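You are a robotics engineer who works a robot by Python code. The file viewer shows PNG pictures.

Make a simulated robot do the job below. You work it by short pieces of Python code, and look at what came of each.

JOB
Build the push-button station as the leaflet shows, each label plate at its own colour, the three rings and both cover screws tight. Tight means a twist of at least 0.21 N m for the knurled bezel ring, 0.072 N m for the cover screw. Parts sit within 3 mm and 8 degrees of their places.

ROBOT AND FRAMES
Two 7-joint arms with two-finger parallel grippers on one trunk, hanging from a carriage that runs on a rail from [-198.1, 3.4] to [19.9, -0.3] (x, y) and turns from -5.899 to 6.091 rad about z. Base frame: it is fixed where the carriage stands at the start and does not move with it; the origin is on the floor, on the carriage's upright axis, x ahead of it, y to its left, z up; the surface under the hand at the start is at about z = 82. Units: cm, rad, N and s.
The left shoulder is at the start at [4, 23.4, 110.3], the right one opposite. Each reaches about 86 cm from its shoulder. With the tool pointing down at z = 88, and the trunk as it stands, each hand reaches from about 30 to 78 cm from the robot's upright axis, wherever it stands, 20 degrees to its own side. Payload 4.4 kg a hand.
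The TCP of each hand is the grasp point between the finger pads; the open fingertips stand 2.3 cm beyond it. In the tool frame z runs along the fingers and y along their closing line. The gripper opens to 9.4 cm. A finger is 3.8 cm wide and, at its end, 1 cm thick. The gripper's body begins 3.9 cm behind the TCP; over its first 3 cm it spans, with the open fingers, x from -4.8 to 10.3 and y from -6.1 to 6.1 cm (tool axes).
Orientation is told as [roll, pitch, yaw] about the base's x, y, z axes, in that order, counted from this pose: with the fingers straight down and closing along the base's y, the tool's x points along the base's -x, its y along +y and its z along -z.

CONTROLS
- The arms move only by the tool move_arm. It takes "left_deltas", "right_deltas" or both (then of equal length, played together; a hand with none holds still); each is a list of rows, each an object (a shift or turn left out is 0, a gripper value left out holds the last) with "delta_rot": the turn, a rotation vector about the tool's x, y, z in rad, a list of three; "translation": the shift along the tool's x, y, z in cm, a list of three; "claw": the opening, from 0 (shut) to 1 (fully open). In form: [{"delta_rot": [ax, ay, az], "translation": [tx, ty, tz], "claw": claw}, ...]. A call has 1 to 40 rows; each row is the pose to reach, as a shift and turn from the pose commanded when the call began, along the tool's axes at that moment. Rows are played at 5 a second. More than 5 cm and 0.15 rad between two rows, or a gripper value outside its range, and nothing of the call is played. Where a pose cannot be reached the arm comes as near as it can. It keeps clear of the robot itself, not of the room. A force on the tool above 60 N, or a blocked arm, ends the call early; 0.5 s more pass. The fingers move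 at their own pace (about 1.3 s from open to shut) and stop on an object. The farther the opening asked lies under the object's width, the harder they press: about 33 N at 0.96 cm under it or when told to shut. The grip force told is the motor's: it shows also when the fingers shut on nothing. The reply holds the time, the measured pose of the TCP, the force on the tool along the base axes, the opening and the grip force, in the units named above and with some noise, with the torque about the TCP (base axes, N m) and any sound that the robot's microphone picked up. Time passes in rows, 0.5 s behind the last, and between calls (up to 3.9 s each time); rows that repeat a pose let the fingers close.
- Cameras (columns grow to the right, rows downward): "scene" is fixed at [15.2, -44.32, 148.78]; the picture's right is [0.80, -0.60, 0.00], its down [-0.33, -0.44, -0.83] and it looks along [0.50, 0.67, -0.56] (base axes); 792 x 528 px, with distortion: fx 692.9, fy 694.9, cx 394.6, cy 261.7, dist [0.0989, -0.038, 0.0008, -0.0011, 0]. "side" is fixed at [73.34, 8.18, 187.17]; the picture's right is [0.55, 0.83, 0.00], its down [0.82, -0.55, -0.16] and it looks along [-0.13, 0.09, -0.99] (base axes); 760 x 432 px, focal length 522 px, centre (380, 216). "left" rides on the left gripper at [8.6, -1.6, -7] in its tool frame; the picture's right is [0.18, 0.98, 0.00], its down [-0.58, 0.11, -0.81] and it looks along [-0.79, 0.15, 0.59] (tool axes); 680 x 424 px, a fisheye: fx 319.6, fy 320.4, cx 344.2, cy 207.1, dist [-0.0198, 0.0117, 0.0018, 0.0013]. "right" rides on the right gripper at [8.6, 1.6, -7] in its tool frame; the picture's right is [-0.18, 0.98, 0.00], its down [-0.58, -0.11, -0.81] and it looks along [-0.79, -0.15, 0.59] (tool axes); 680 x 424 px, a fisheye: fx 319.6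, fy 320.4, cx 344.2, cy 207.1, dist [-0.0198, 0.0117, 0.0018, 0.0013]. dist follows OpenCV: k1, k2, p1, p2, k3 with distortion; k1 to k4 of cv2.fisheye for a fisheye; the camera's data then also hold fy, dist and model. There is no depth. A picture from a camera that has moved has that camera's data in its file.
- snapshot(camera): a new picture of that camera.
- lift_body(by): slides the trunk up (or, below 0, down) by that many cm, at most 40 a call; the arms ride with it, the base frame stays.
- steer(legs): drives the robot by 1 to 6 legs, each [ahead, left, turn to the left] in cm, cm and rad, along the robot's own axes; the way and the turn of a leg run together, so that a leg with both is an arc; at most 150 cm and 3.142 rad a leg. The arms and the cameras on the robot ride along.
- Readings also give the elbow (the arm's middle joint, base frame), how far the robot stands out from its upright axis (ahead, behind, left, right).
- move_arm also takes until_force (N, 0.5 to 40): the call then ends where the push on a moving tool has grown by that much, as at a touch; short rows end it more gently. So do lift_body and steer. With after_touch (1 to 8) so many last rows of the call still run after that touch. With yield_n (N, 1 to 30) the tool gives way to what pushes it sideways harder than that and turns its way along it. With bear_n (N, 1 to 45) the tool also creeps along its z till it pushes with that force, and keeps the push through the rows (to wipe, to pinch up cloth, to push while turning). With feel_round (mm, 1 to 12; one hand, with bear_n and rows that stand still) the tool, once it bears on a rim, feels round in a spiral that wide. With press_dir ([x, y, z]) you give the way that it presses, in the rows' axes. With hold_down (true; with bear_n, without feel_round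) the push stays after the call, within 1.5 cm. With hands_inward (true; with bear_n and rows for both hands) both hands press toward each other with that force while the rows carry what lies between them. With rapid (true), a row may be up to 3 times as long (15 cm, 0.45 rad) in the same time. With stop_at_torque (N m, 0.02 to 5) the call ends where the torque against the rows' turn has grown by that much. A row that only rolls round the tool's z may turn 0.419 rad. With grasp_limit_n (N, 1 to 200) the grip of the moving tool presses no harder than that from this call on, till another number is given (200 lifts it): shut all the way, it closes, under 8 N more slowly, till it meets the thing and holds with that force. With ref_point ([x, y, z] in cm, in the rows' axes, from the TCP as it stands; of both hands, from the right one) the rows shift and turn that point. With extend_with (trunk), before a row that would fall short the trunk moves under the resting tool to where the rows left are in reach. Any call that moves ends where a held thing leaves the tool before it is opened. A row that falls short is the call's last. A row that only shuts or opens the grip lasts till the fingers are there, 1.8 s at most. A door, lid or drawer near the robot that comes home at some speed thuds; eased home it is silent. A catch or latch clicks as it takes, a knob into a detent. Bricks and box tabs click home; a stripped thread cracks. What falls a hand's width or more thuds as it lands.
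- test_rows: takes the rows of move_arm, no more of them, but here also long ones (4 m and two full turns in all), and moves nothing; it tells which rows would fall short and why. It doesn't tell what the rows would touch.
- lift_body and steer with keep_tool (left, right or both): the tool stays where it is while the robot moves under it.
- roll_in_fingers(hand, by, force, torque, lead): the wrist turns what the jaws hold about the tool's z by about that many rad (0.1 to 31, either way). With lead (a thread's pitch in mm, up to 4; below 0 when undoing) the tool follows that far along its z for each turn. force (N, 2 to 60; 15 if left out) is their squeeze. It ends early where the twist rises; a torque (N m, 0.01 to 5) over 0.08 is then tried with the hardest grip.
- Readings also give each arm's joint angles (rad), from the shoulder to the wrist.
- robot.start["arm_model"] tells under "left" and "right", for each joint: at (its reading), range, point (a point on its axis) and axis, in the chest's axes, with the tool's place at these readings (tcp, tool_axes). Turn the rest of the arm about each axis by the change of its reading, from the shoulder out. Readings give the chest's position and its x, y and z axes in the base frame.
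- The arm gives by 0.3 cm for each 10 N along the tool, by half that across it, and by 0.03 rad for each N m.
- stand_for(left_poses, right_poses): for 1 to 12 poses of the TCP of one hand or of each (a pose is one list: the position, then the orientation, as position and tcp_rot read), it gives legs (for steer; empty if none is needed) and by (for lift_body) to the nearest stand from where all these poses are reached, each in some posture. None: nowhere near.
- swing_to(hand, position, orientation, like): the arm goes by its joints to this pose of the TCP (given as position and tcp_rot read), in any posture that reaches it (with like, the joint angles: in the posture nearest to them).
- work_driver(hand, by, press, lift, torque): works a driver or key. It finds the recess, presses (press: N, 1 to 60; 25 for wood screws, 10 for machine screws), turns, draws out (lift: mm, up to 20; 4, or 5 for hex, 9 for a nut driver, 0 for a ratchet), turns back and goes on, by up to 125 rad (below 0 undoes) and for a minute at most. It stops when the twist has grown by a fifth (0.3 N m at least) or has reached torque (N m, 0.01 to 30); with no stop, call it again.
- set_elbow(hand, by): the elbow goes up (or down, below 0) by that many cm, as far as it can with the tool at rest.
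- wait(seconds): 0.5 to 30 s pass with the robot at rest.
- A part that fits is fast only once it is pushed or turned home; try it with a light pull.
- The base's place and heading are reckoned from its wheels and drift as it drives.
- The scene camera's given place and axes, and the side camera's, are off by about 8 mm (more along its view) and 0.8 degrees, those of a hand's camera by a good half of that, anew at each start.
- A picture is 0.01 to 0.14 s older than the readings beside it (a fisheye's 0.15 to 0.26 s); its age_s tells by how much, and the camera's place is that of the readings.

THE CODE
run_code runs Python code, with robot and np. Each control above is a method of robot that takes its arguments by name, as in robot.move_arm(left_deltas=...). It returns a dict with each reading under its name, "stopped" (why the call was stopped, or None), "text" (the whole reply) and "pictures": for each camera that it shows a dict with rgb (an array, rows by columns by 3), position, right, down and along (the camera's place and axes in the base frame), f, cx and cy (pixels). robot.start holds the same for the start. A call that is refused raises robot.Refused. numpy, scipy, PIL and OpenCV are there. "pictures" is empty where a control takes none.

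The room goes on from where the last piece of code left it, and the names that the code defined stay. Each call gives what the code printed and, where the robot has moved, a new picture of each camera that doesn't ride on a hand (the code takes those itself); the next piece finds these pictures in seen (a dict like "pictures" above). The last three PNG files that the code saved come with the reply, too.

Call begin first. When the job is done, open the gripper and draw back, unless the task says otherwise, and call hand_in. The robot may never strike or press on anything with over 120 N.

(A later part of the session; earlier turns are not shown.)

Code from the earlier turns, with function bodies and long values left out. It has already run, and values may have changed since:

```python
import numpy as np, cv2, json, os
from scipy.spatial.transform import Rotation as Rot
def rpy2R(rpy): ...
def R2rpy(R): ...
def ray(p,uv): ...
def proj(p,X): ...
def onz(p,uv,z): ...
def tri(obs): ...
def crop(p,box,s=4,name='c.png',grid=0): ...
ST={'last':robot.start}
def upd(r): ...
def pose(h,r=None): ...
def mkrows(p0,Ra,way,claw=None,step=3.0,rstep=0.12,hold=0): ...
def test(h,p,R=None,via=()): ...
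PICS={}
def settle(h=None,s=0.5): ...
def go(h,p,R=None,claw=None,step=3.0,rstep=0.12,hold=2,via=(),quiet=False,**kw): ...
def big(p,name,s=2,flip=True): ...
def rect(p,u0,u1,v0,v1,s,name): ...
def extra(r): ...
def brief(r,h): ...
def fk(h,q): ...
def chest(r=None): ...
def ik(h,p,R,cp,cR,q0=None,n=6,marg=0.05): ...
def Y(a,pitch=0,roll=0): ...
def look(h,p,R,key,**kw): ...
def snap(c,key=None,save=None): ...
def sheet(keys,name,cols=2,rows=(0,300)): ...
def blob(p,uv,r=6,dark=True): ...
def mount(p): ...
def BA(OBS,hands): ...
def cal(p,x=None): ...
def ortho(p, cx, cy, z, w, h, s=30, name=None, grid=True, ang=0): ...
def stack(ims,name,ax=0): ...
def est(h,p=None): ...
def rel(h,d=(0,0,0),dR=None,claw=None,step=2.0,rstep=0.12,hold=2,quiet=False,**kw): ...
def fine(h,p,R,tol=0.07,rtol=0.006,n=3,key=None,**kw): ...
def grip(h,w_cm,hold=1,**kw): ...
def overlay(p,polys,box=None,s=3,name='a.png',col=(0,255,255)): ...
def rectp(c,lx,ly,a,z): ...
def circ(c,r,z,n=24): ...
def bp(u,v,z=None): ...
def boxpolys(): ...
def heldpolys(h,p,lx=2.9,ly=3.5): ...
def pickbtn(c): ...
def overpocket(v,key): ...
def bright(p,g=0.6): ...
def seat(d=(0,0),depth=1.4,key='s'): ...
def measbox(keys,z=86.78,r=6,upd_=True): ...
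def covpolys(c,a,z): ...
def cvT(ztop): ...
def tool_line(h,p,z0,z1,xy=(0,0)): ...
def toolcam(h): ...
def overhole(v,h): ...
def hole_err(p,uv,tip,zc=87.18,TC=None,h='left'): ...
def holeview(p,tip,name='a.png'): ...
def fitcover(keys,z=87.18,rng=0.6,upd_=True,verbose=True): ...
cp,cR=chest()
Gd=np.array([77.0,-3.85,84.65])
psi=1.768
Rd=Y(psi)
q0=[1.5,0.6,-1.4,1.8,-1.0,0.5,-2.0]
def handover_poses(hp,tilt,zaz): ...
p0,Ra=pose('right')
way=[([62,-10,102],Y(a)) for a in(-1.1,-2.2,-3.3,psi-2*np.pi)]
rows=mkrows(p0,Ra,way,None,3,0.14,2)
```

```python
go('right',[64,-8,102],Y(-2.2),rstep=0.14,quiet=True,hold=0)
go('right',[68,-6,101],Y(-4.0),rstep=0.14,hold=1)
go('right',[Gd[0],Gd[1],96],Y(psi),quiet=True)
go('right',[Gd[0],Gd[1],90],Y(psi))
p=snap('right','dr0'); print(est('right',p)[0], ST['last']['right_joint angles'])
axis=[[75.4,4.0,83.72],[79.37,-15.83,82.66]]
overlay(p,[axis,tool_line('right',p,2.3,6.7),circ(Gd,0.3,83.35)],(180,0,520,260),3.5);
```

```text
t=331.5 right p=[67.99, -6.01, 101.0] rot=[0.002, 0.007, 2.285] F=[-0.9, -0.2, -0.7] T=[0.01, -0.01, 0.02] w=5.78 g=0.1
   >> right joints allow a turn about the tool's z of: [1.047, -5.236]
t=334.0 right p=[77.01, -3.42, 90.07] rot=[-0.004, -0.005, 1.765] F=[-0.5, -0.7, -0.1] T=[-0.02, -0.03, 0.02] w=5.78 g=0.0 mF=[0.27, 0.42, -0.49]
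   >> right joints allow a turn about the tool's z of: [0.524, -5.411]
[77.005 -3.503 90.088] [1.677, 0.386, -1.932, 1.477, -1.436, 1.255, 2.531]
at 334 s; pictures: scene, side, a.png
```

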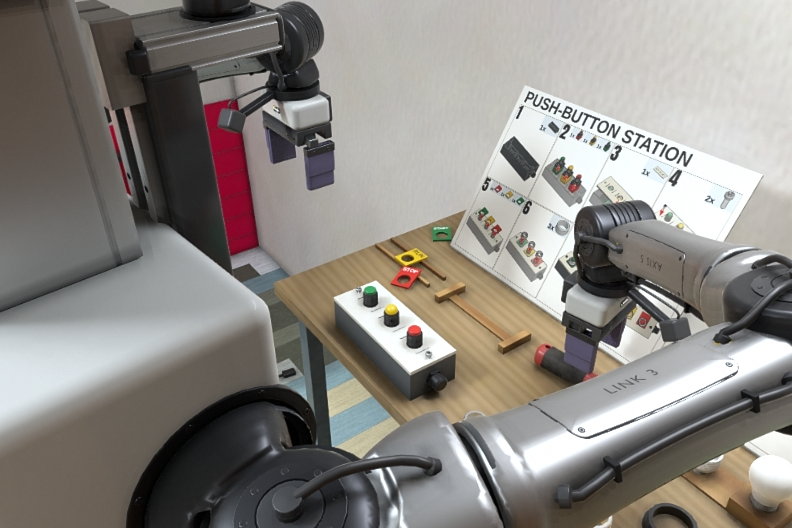

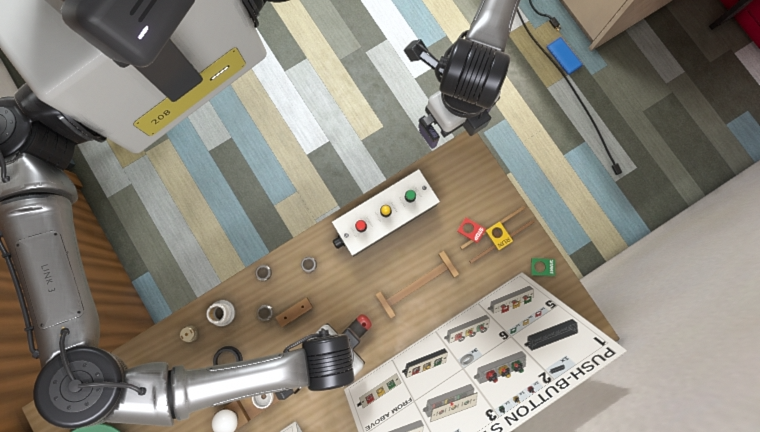

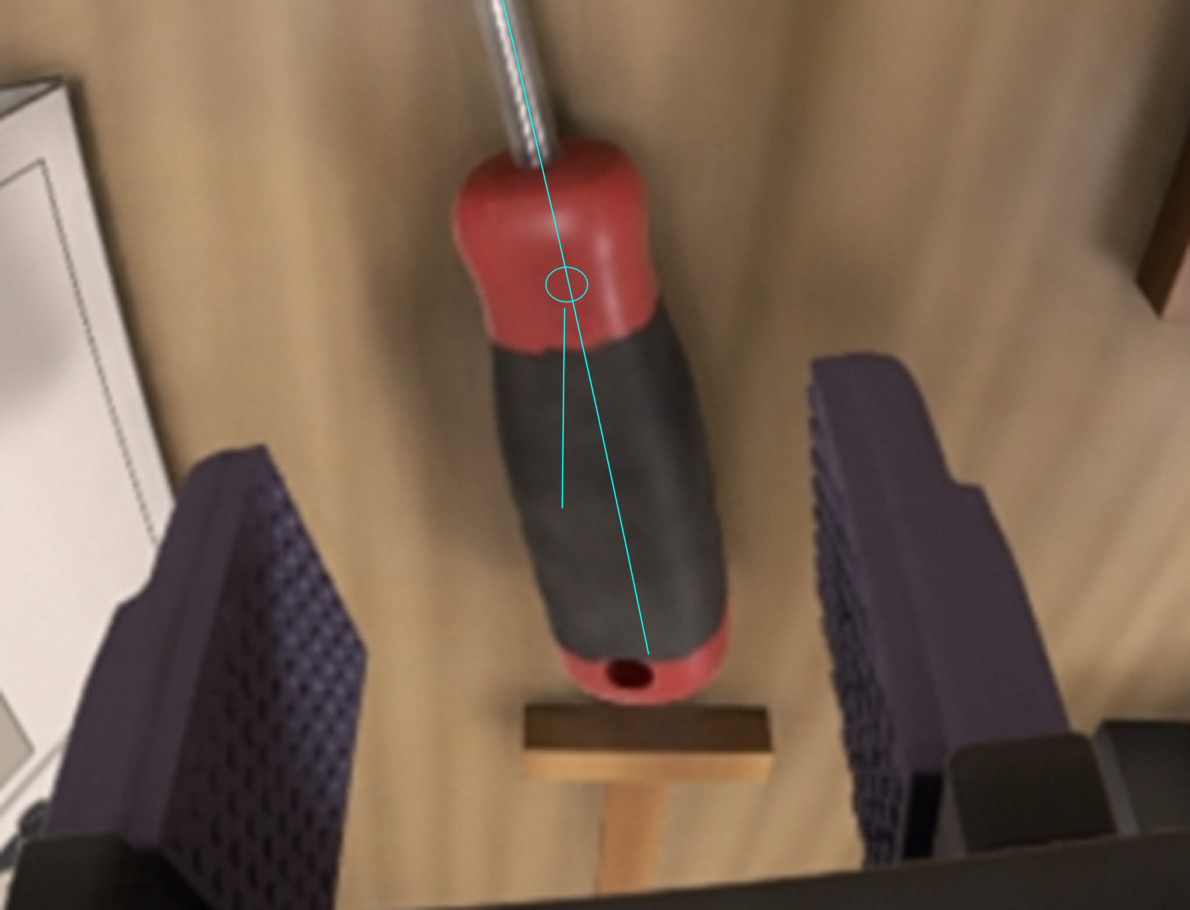

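```python
Gd=np.array([77.05,-3.8,84.7])
go('right',Gd+[0,0,1.0],Y(psi),step=1.2,until_force=5,quiet=True)
fine('right',Gd+[0,0,1.0],Y(psi),n=1,tol=0.15,rtol=0.01)
rel('right',(0,0,-1.0),step=0.3,until_force=4)
grip('right',0,grasp_limit_n=200,hold=2)
p=snap('right','dr1'); tG,RG=est('right',p); print(tG)
a=overlay(p,[axis],(180,0,520,260),2,None)
rel('right',(0,0,6),step=1.0)
p=snap('right','dr2'); b=overlay(p,[],(180,0,520,260),2,None); stack([a,b],'a.png',1)
```

```text
fine 1 err [0.05  0.013 0.117] [ 0.002 -0.004 -0.005]
t=338.6 right p=[77.1, -3.65, 84.68] rot=[0.004, 0.002, 1.774] F=[0.2, -0.3, 0.4] T=[0.01, 0.0, 0.0] w=5.78 g=0.1 mF=[-0.24, -0.2, -0.19]
   >> right joints allow a turn about the tool's z of: [0.524, -5.411]
t=340.0 right p=[77.09, -3.64, 84.69] rot=[0.004, 0.002, 1.774] F=[-0.1, -0.4, 0.2] T=[-0.05, -0.01, 0.01] w=3.06 g=32.9 mF=[-0.03, -0.06, -0.07]
   >> right joints allow a turn about the tool's z of: [0.524, -5.411]
[77.028 -3.689 84.742]
t=341.7 right p=[77.32, -3.78, 90.52] rot=[0.002, 0.0, 1.774] F=[-0.3, -0.1, -0.8] T=[0.02, 0.0, 0.06] w=3.06 g=33.3 mF=[-0.19, -0.23, 0.14]
   >> right joints allow a turn about the tool's z of: [0.524, -5.411]
at 342 s; pictures: scene, side, a.png
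```

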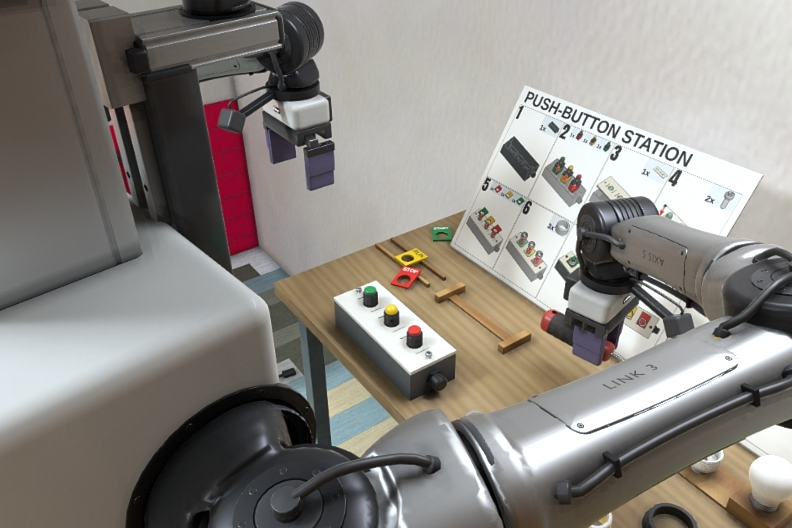

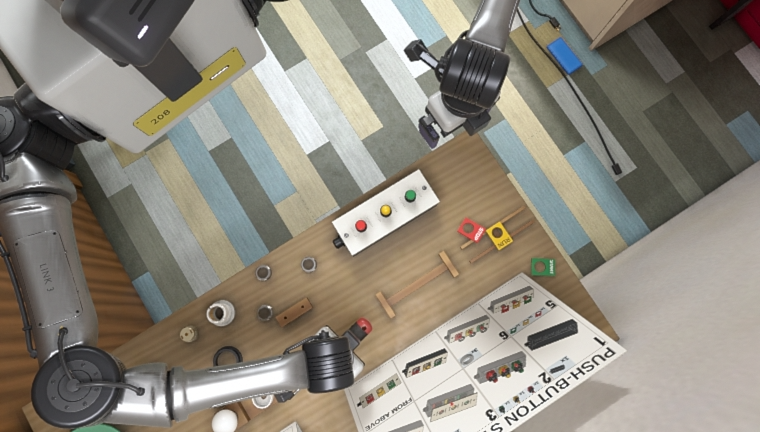

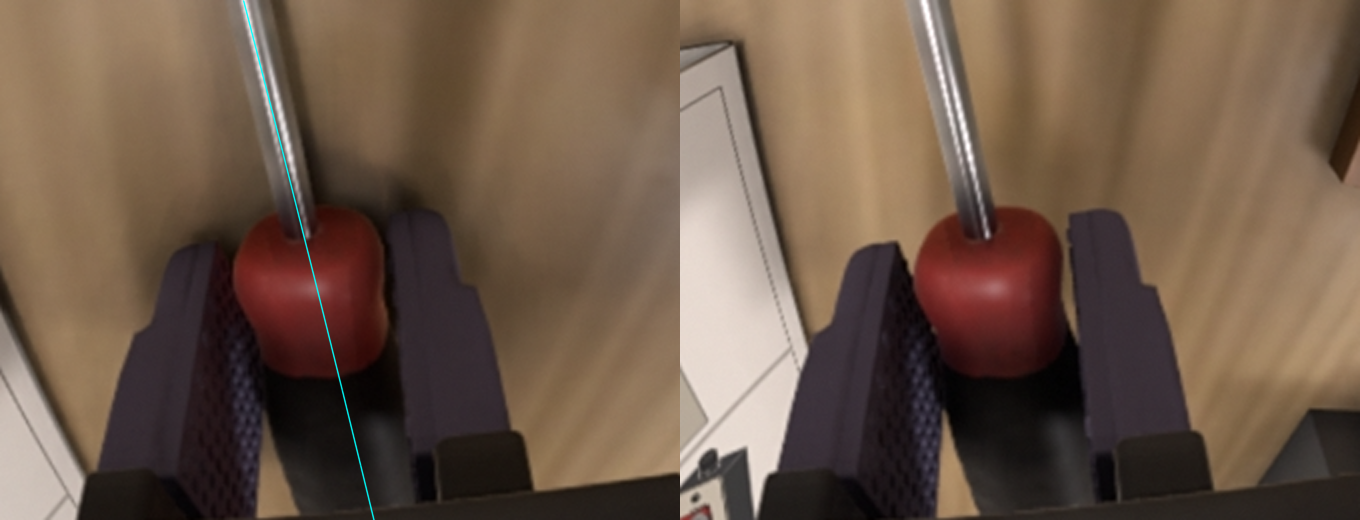

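```python
DA=np.array([RG.T@(np.array(a)-tG) for a in axis]); print('butt, tip in right tool',DA)
hp=np.array([63,4,103.]); Rg,_,_=handover_poses(hp,0.75,0.2)
go('right',[70,-1,101],Y(psi),quiet=True,hold=0,step=2.5)
go('right',hp,Rg,rstep=0.1)
print(ST['last']['right_joint angles'])
def recv_pose(back):
    t,R=est('right'); b,tp=t+R@DA[0],t+R@DA[1]; u=(tp-b)/np.linalg.norm(tp-b)
    xr=R[:,1]*(1 if R[0,1]<0 else -1); xr=xr-u*(xr@u); xr/=np.linalg.norm(xr)
    return b+u*(2.7-back),np.stack([xr,np.cross(u,xr),u],1),b,tp
pr,Rr,bW,tW=recv_pose(11); print(pr,R2rpy(Rr))
test('left',pr,Rr)
go('left',pr,Rr,claw=0.7,rstep=0.1)
print(ST['last']['left_joint angles'])
p=snap('left','dr3')
overlay(p,[[bW,tW],tool_line('left',p,0,18)],(160,0,520,260),3.5);
```

```text
butt, tip in right tool [[-7.86   0.04   1.014]
 [12.362  0.146  2.096]]
t=345.4 right p=[62.79, 3.93, 102.93] rot=[0.0, -0.75, 1.773] F=[-0.3, 0.1, 0.1] T=[0.02, -0.02, 0.01] w=3.06 g=32.7 mF=[0.07, 0.44, -0.69]
   >> right joints allow a turn about the tool's z of: [1.571, -5.76]
[1.637, 0.623, -1.606, 1.997, -1.25, 0.843, 2.738]
[ 60.347  15.756 113.517] [-0.768  0.003  0.198]
every row is in reach
t=347.6 left p=[60.3, 15.91, 113.37] rot=[-0.772, 0.0, 0.197] F=[-0.6, 0.0, 0.1] T=[0.03, 0.0, 0.0] w=6.55 g=0.1 mF=[0.0, -0.55, 0.01]
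   >> left joints allow a turn about the tool's z of: [1.222, -5.76]
[1.511, 0.888, -1.119, 2.112, -1.216, 1.182, -1.799]
at 348 s; pictures: scene, side, a.png
```

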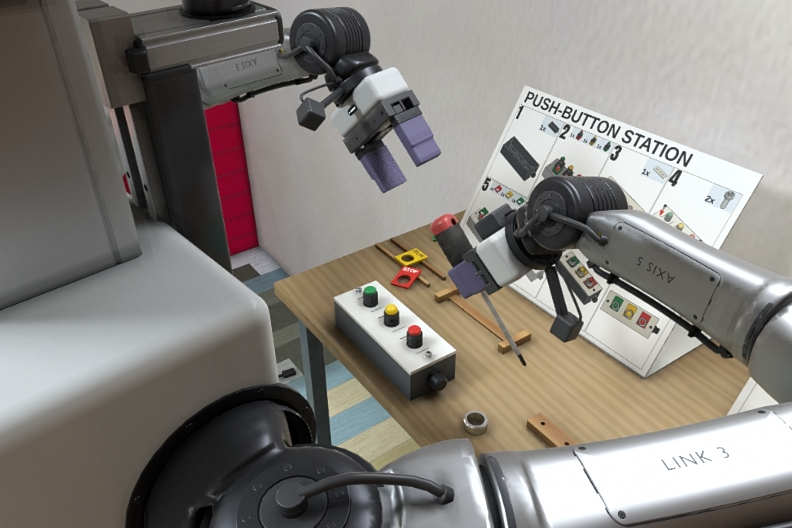

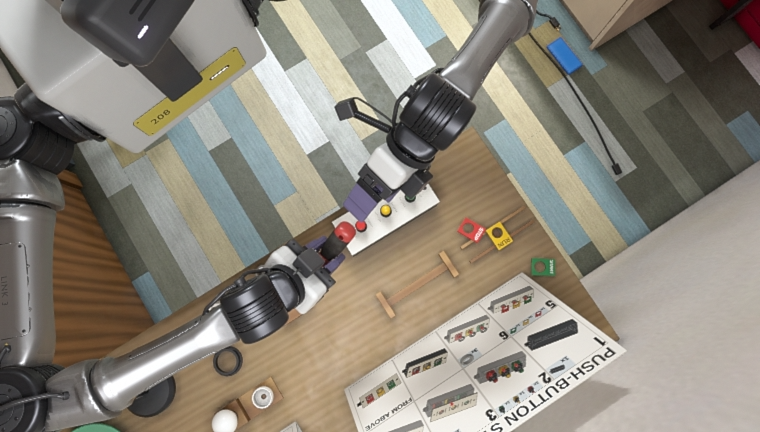

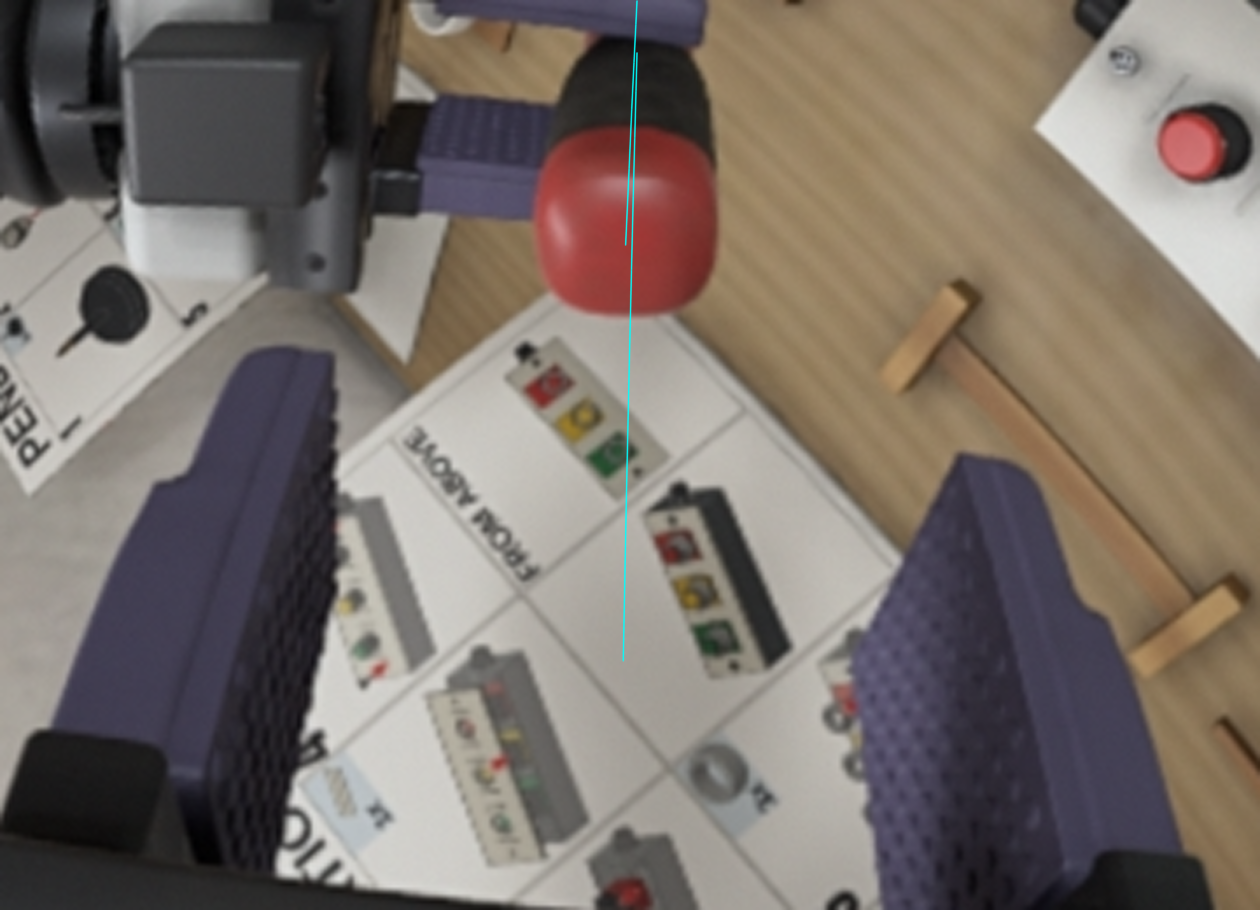

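```python
pr,Rr,bW,tW=recv_pose(6)
go('left',pr,Rr,claw=0.5,step=1.5,quiet=True)
pr,Rr,bW,tW=recv_pose(0)
go('left',pr,Rr,step=0.8,until_force=4)
p=fine('left',pr,Rr,n=2,tol=0.08,rtol=0.005,key='dr4')
overlay(p,[[bW,tW],tool_line('left',p,-2.7,18)],(200,0,480,300),3,'a.png');
p=snap('right','dr5'); overlay(p,[[bW,tW]],(180,0,520,280),3,'b.png');
```

```text
t=352.4 left p=[61.73, 8.34, 105.49] rot=[-0.767, 0.005, 0.2] F=[-0.2, 0.1, -0.1] T=[-0.01, 0.02, -0.01] w=4.63 g=0.1 mF=[0.02, 0.27, -0.19]
   >> left joints allow a turn about the tool's z of: [1.222, -4.712]
fine 2 err [-0.046  0.106  0.012] [0.002 0.005 0.009]
at 354 s; pictures: scene, side, a.png, b.png
```

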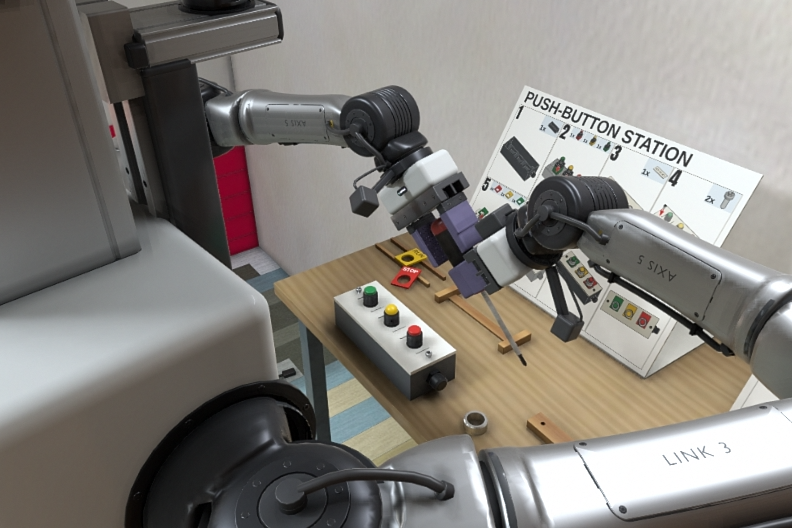

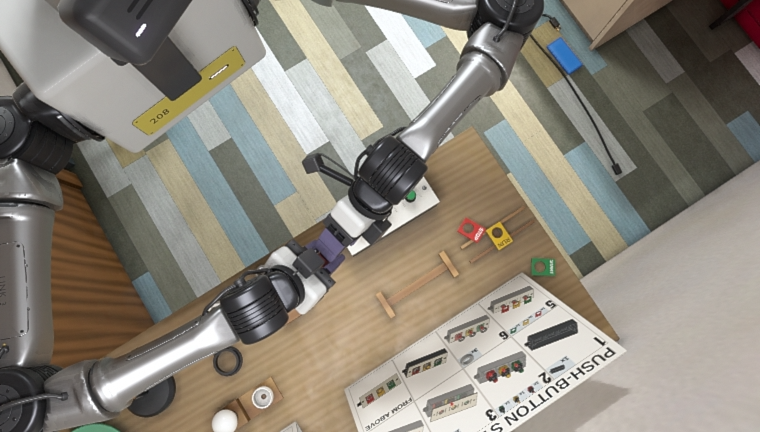

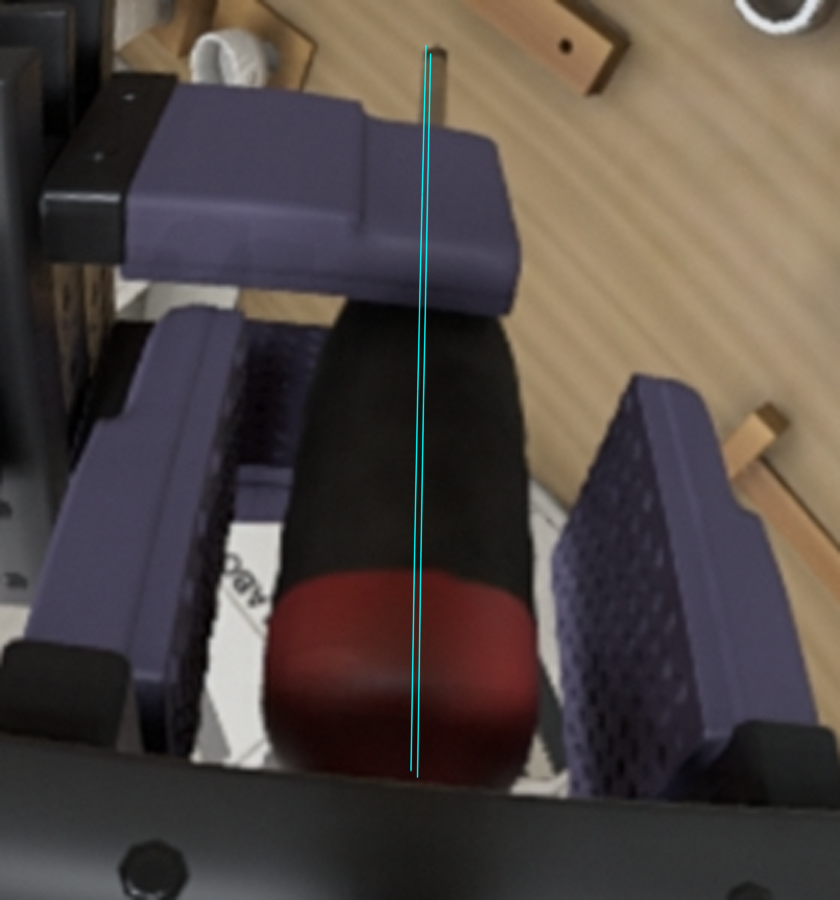

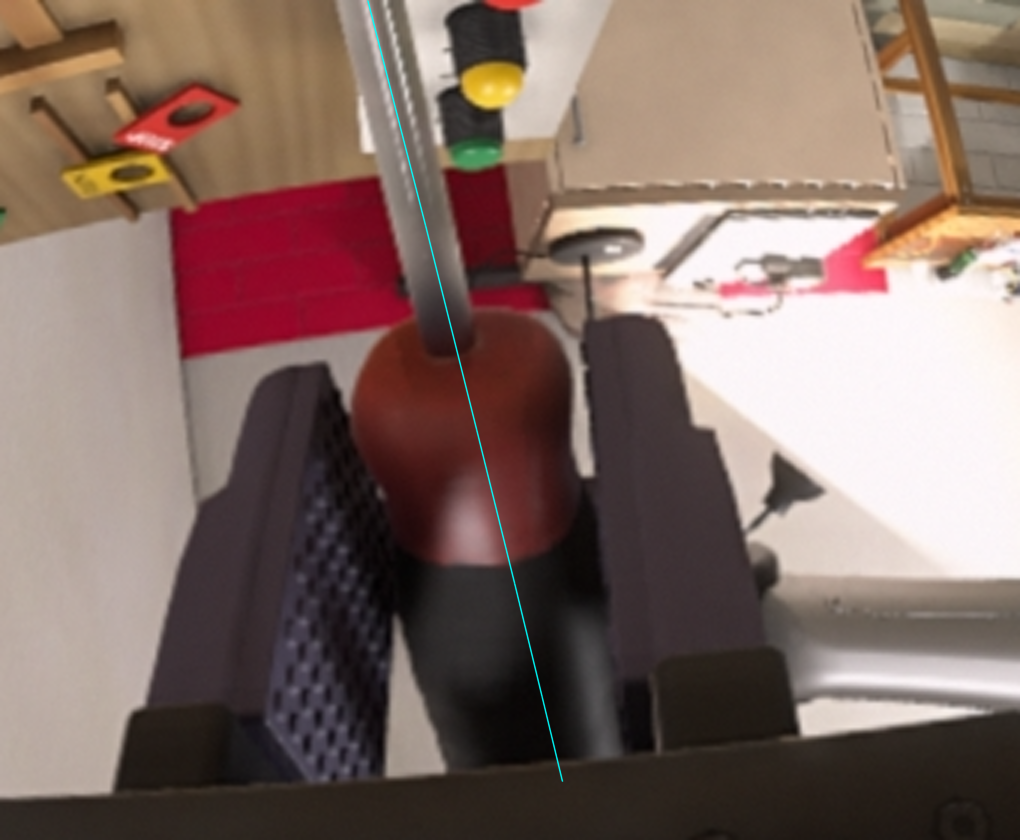

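```python
r=grip('left',0,grasp_limit_n=200,hold=2); brief(r,'right')
HO={'right':pose('right'),'left':pose('left')}
grip('right',5.5)
t,R=pose('right')
go('right',t-R[:,2]*8,R,step=1.5)
p=snap('left','dr6'); overlay(p,[tool_line('left',p,-2.7,17.5)],(200,0,480,300),3,'a.png');
p=snap('right','dr7'); overlay(p,[tool_line('left',PICS['dr6'],-2.7,17.5)],(180,0,520,280),3,'b.png');
```

```text
t=355.6 left p=[61.88, 8.2, 105.55] rot=[-0.772, -0.001, 0.189] F=[0.0, -0.5, 0.6] T=[-0.01, 0.02, 0.05] w=2.88 g=33.1 mF=[0.37, -0.07, 0.37]
   >> left joints allow a turn about the tool's z of: [1.222, -4.712]
t=355.6 right p=[62.82, 3.9, 102.91] rot=[0.0, -0.747, 1.772] F=[-0.4, 0.4, -1.4] T=[-0.01, -0.02, -0.01] w=3.06 g=32.8 mF=[0.06, 0.39, -1.16]
   >> left joints allow a turn about the tool's z of: [1.222, -4.712]
t=356.8 right p=[62.82, 3.9, 102.91] rot=[0.0, -0.747, 1.772] F=[-0.5, -0.2, -0.4] T=[0.03, 0.02, 0.02] w=5.47 g=0.0 mF=[0.0, 0.0, -0.54]
   >> right joints allow a turn about the tool's z of: [1.571, -5.76]
t=358.5 right p=[63.91, -1.26, 108.77] rot=[0.0, -0.747, 1.77] F=[0.0, 0.3, -0.1] T=[0.02, -0.02, 0.0] w=5.47 g=0.0 mF=[0.21, -0.32, 0.22]
   >> right joints allow a turn about the tool's z of: [1.396, -5.76]
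at 359 s; pictures: scene, side, a.png, b.png
```

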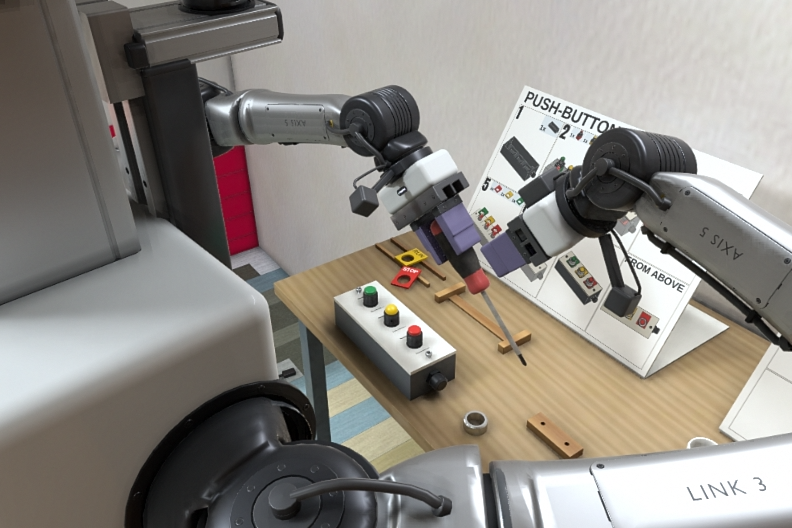

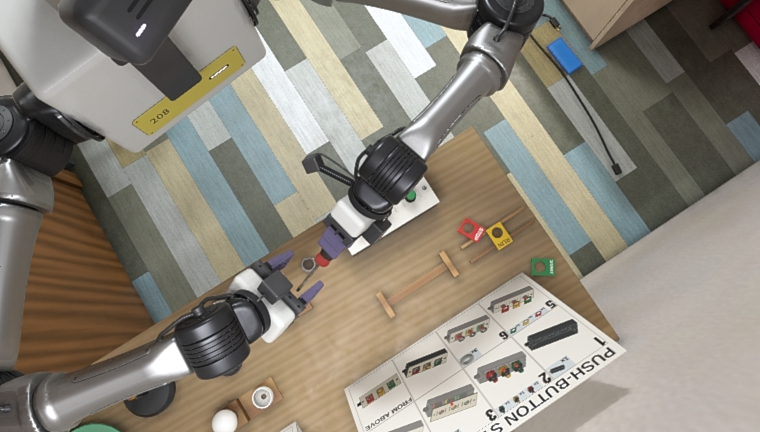

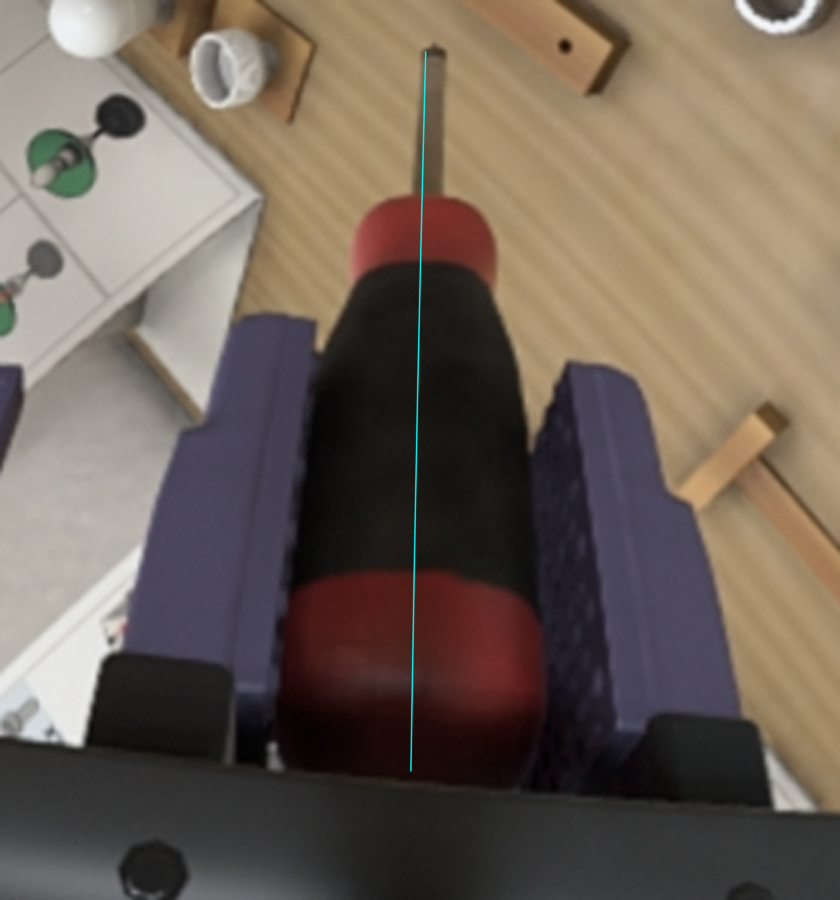

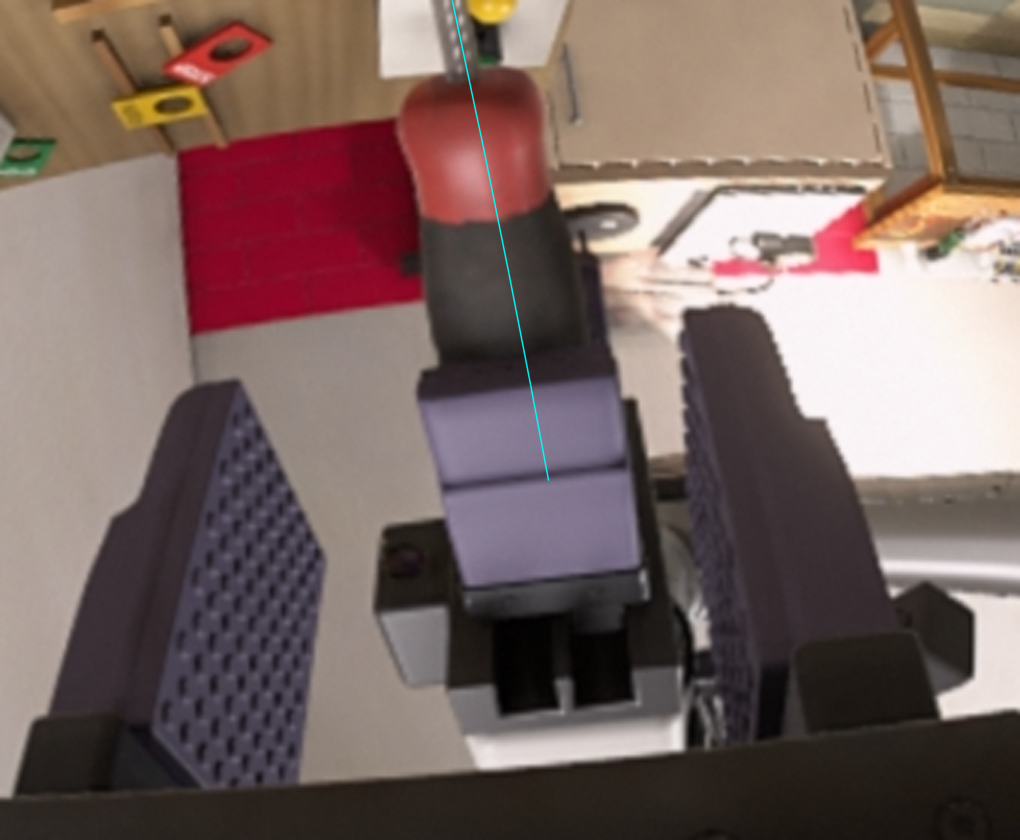

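```python
def RightView(tilt,zaz=0): return Rot.from_euler('z',zaz).as_matrix()@Rot.from_euler('x',tilt).as_matrix()@Y(np.pi/2)
go('right',[65,-14,106],RightView(0.5,0.2),claw=1.0,quiet=True)
go('left',bp(0,-8.9,110),Y(0),rstep=0.1,step=2,via=[(bp(0,-8.5,111),Rot.from_rotvec([-0.4,0,0]).as_matrix()@Y(0.1))])
go('right',[61,-6,97],RightView(0.45,0.15),quiet=True)
test('right',[60.5,0.5,90.5],RightView(0.45,0.15))
go('right',[60.5,0.5,90.5],RightView(0.45,0.15),step=1.5,until_force=5)
go('left',bp(0,-8.9,107),Y(0),step=1,until_force=3)
pl=snap('left','t0l'); pr_=snap('right','t0r')
ln=tool_line('left',pl,15,17.55); hd=circ(bp(0,-8.9),0.4,87.9)
overlay(pr_,[ln,hd],(240,120,460,280),5,'a.png'); overlay(pl,[ln,hd],(290,0,400,80),8,'b.png');
```

```text
t=362.5 left p=[60.05, 9.23, 109.9] rot=[0.0, 0.003, 0.008] F=[-0.1, -0.6, -0.9] T=[-0.01, -0.02, -0.02] w=2.88 g=33.0 mF=[0.2, -0.18, -1.78]
   >> left joints allow a turn about the tool's z of: [1.222, -5.411]
every row is in reach
t=368.3 right p=[60.85, 0.35, 90.34] rot=[0.002, -0.454, 1.721] F=[-1.0, 0.0, -0.2] T=[0.0, -0.01, 0.03] w=9.35 g=0.0 mF=[0.61, -0.17, -0.73]
   >> right joints allow a turn about the tool's z of: [0.0, -5.934]
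t=370.0 left p=[59.62, 9.4, 107.06] rot=[-0.003, 0.004, -0.002] F=[0.0, -0.4, -0.7] T=[-0.02, -0.01, 0.01] w=2.88 g=33.0 mF=[0.21, -0.01, -1.31]
   >> left joints allow a turn about the tool's z of: [1.222, -5.411]
at 370 s; pictures: scene, side, a.png, b.png
```

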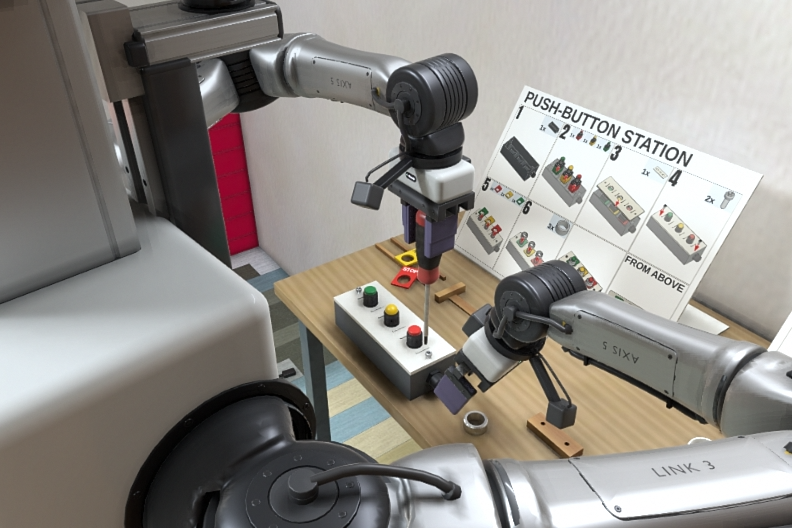

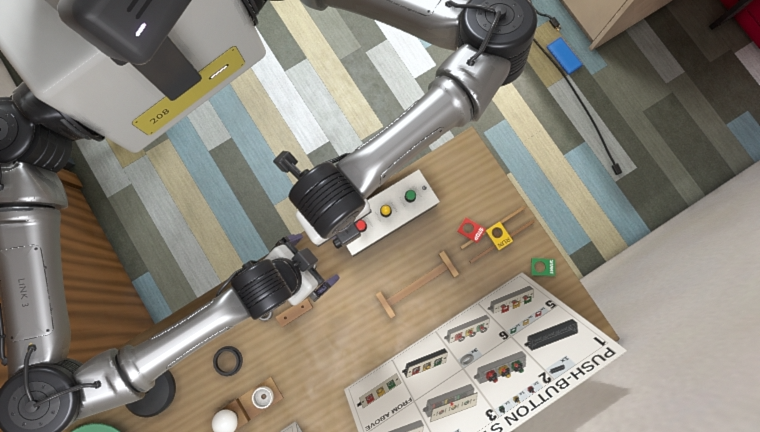

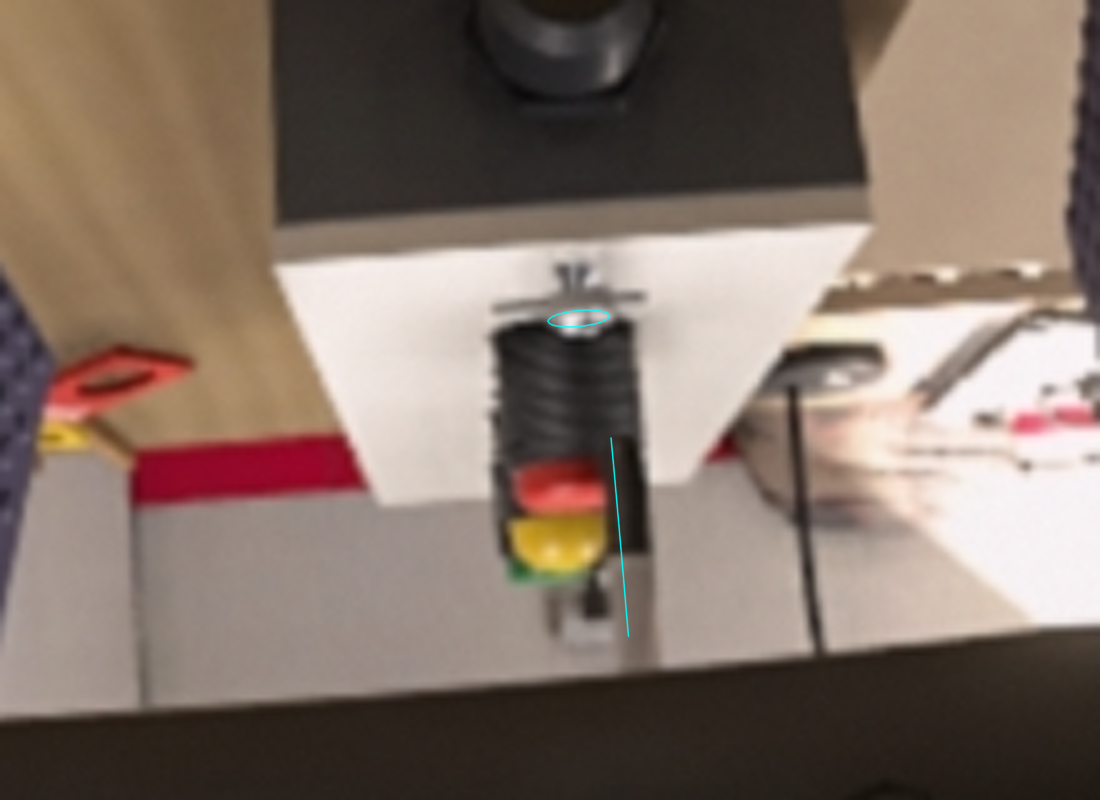

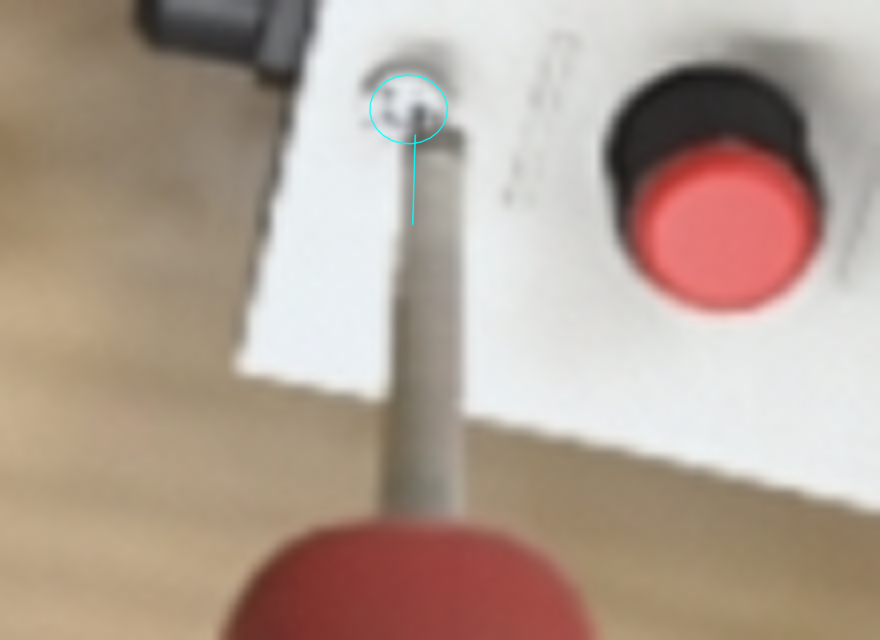

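```python
rel('left',(0.43,-0.28,-0.85),step=0.4,hold=3,until_force=3)
def tipviews(boxr=(310,150,410,260),boxl=(315,0,375,60)):
    pl=snap('left','t0l'); pr_=snap('right','t0r')
    a=crop(bright(pr_,0.55),boxr,8,None,10); b=crop(pl,boxl,int(8*(boxr[3]-boxr[1])/(boxl[3]-boxl[1])),None,10)
    H=max(a.shape[0],b.shape[0]); pad=lambda im:np.pad(im,((0,H-im.shape[0]),(0,0),(0,0)))
    stack([pad(a),pad(b)[:,:680]],'a.png',1); return pl,pr_
pl,pr_=tipviews(boxl=(320,0,365,55))
```

```text
t=371.4 left p=[60.09, 9.1, 106.14] rot=[-0.003, 0.004, -0.002] F=[-0.6, -0.1, -0.2] T=[-0.02, -0.01, -0.01] w=2.88 g=33.3 mF=[0.17, 0.0, -0.83]
   >> left joints allow a turn about the tool's z of: [1.222, -5.411]
at 371 s; pictures: scene, side, a.png
```

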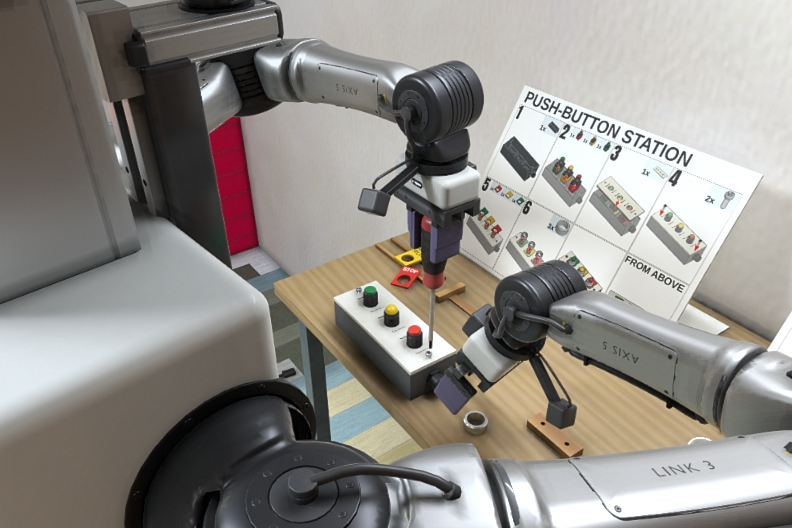

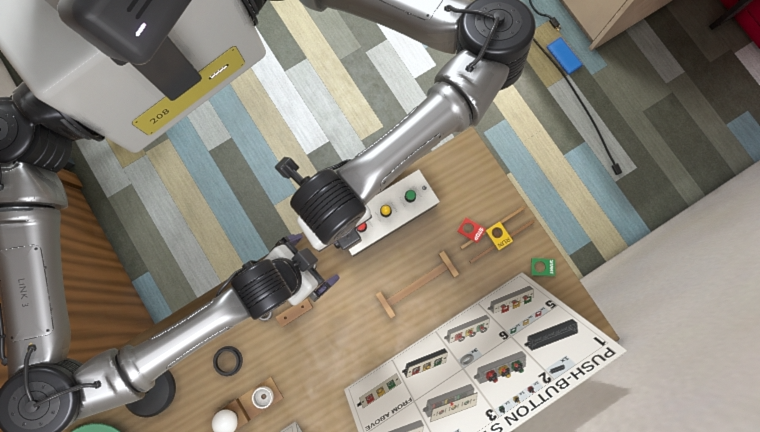

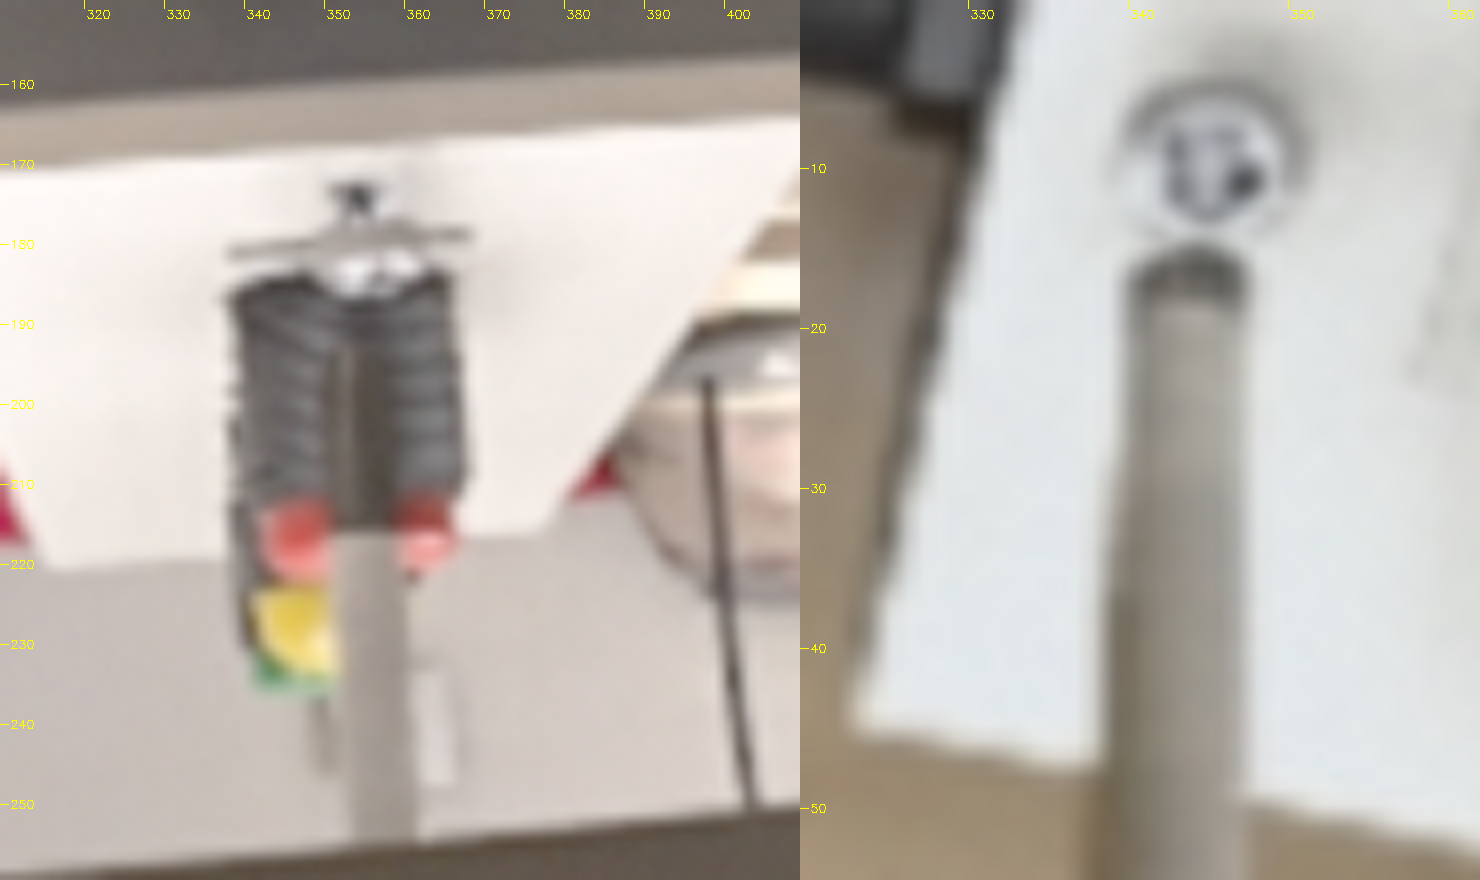

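```python
rel('left',(-0.09,0.1,0.1),step=0.4,hold=3,quiet=True)
rel('right',(0.3,-3.5,0),step=1.5,quiet=True)
print(ST['last']['left_position'])
r=upd(robot.work_driver(hand='left',by=12,press=10,lift=4,torque=0.12)); brief(r,'left')
p=snap('right','w1'); crop(bright(p,0.6),(290,150,430,260),7,'a.png',10);
```

```text
[60.02, 9.26, 106.15]
t=431.1 left p=[59.77, 9.3, 105.84] rot=[-0.007, -0.005, -0.773] F=[-0.8, 0.5, -0.4] T=[-0.01, -0.02, 0.04] w=2.88 g=32.8
   >> turned: 2.286
at 431 s; pictures: scene, side, a.png
```

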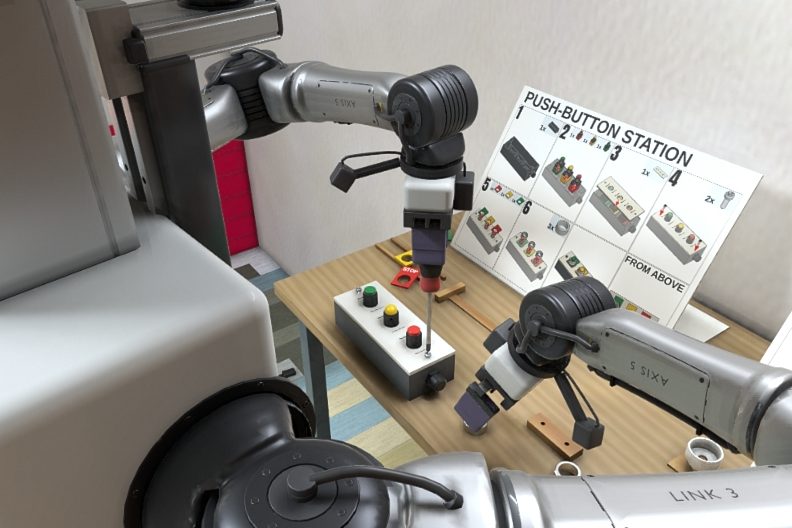

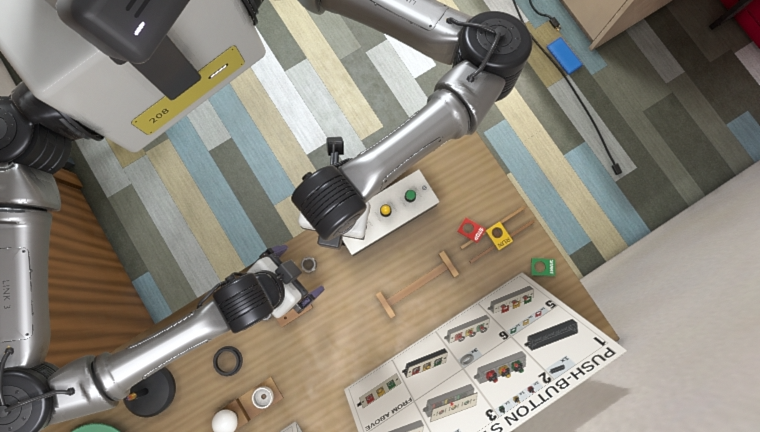

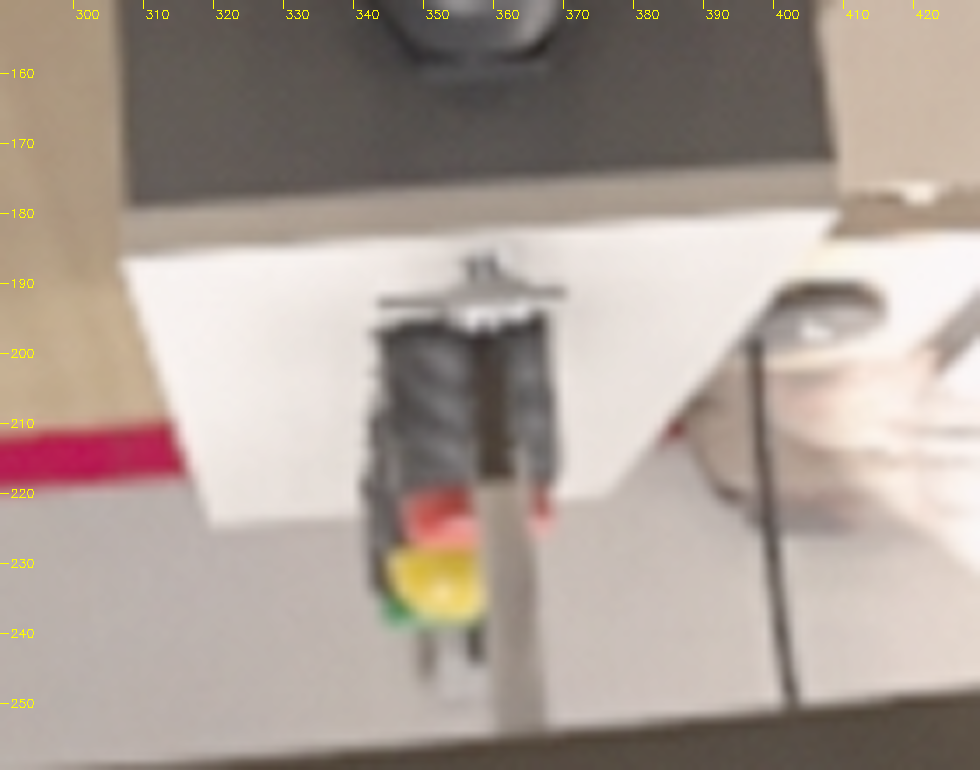

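```python
print({k:v for k,v in r.items() if k not in('pictures','text') and not k.startswith(('left_','right_','chest'))})
t0=r['t']
r=upd(robot.work_driver(hand='left',by=40,press=10,lift=4,torque=0.12)); brief(r,'left'); print(r['t']-t0)
p=snap('right','w2'); crop(bright(p,0.6),(290,150,430,260),7,'a.png',10);
```

```text
{'stopped': None, 't': 431.1, 'trunk travel left (down, up)': [-43.4, 33.6], 'robot x, y, heading': [18.63, -0.34, 0.101], 'stands out': [48.3, 9.4, 44.2, 52.4], 'turned': 2.286}
t=484.8 left p=[59.41, 9.3, 105.55] rot=[-0.004, -0.004, -0.42] F=[1.3, 0.9, -0.7] T=[-0.01, 0.02, -0.01] w=2.88 g=33.1
   >> turned: 19.076
53.69999999999999
at 485 s; pictures: scene, side, a.png
```

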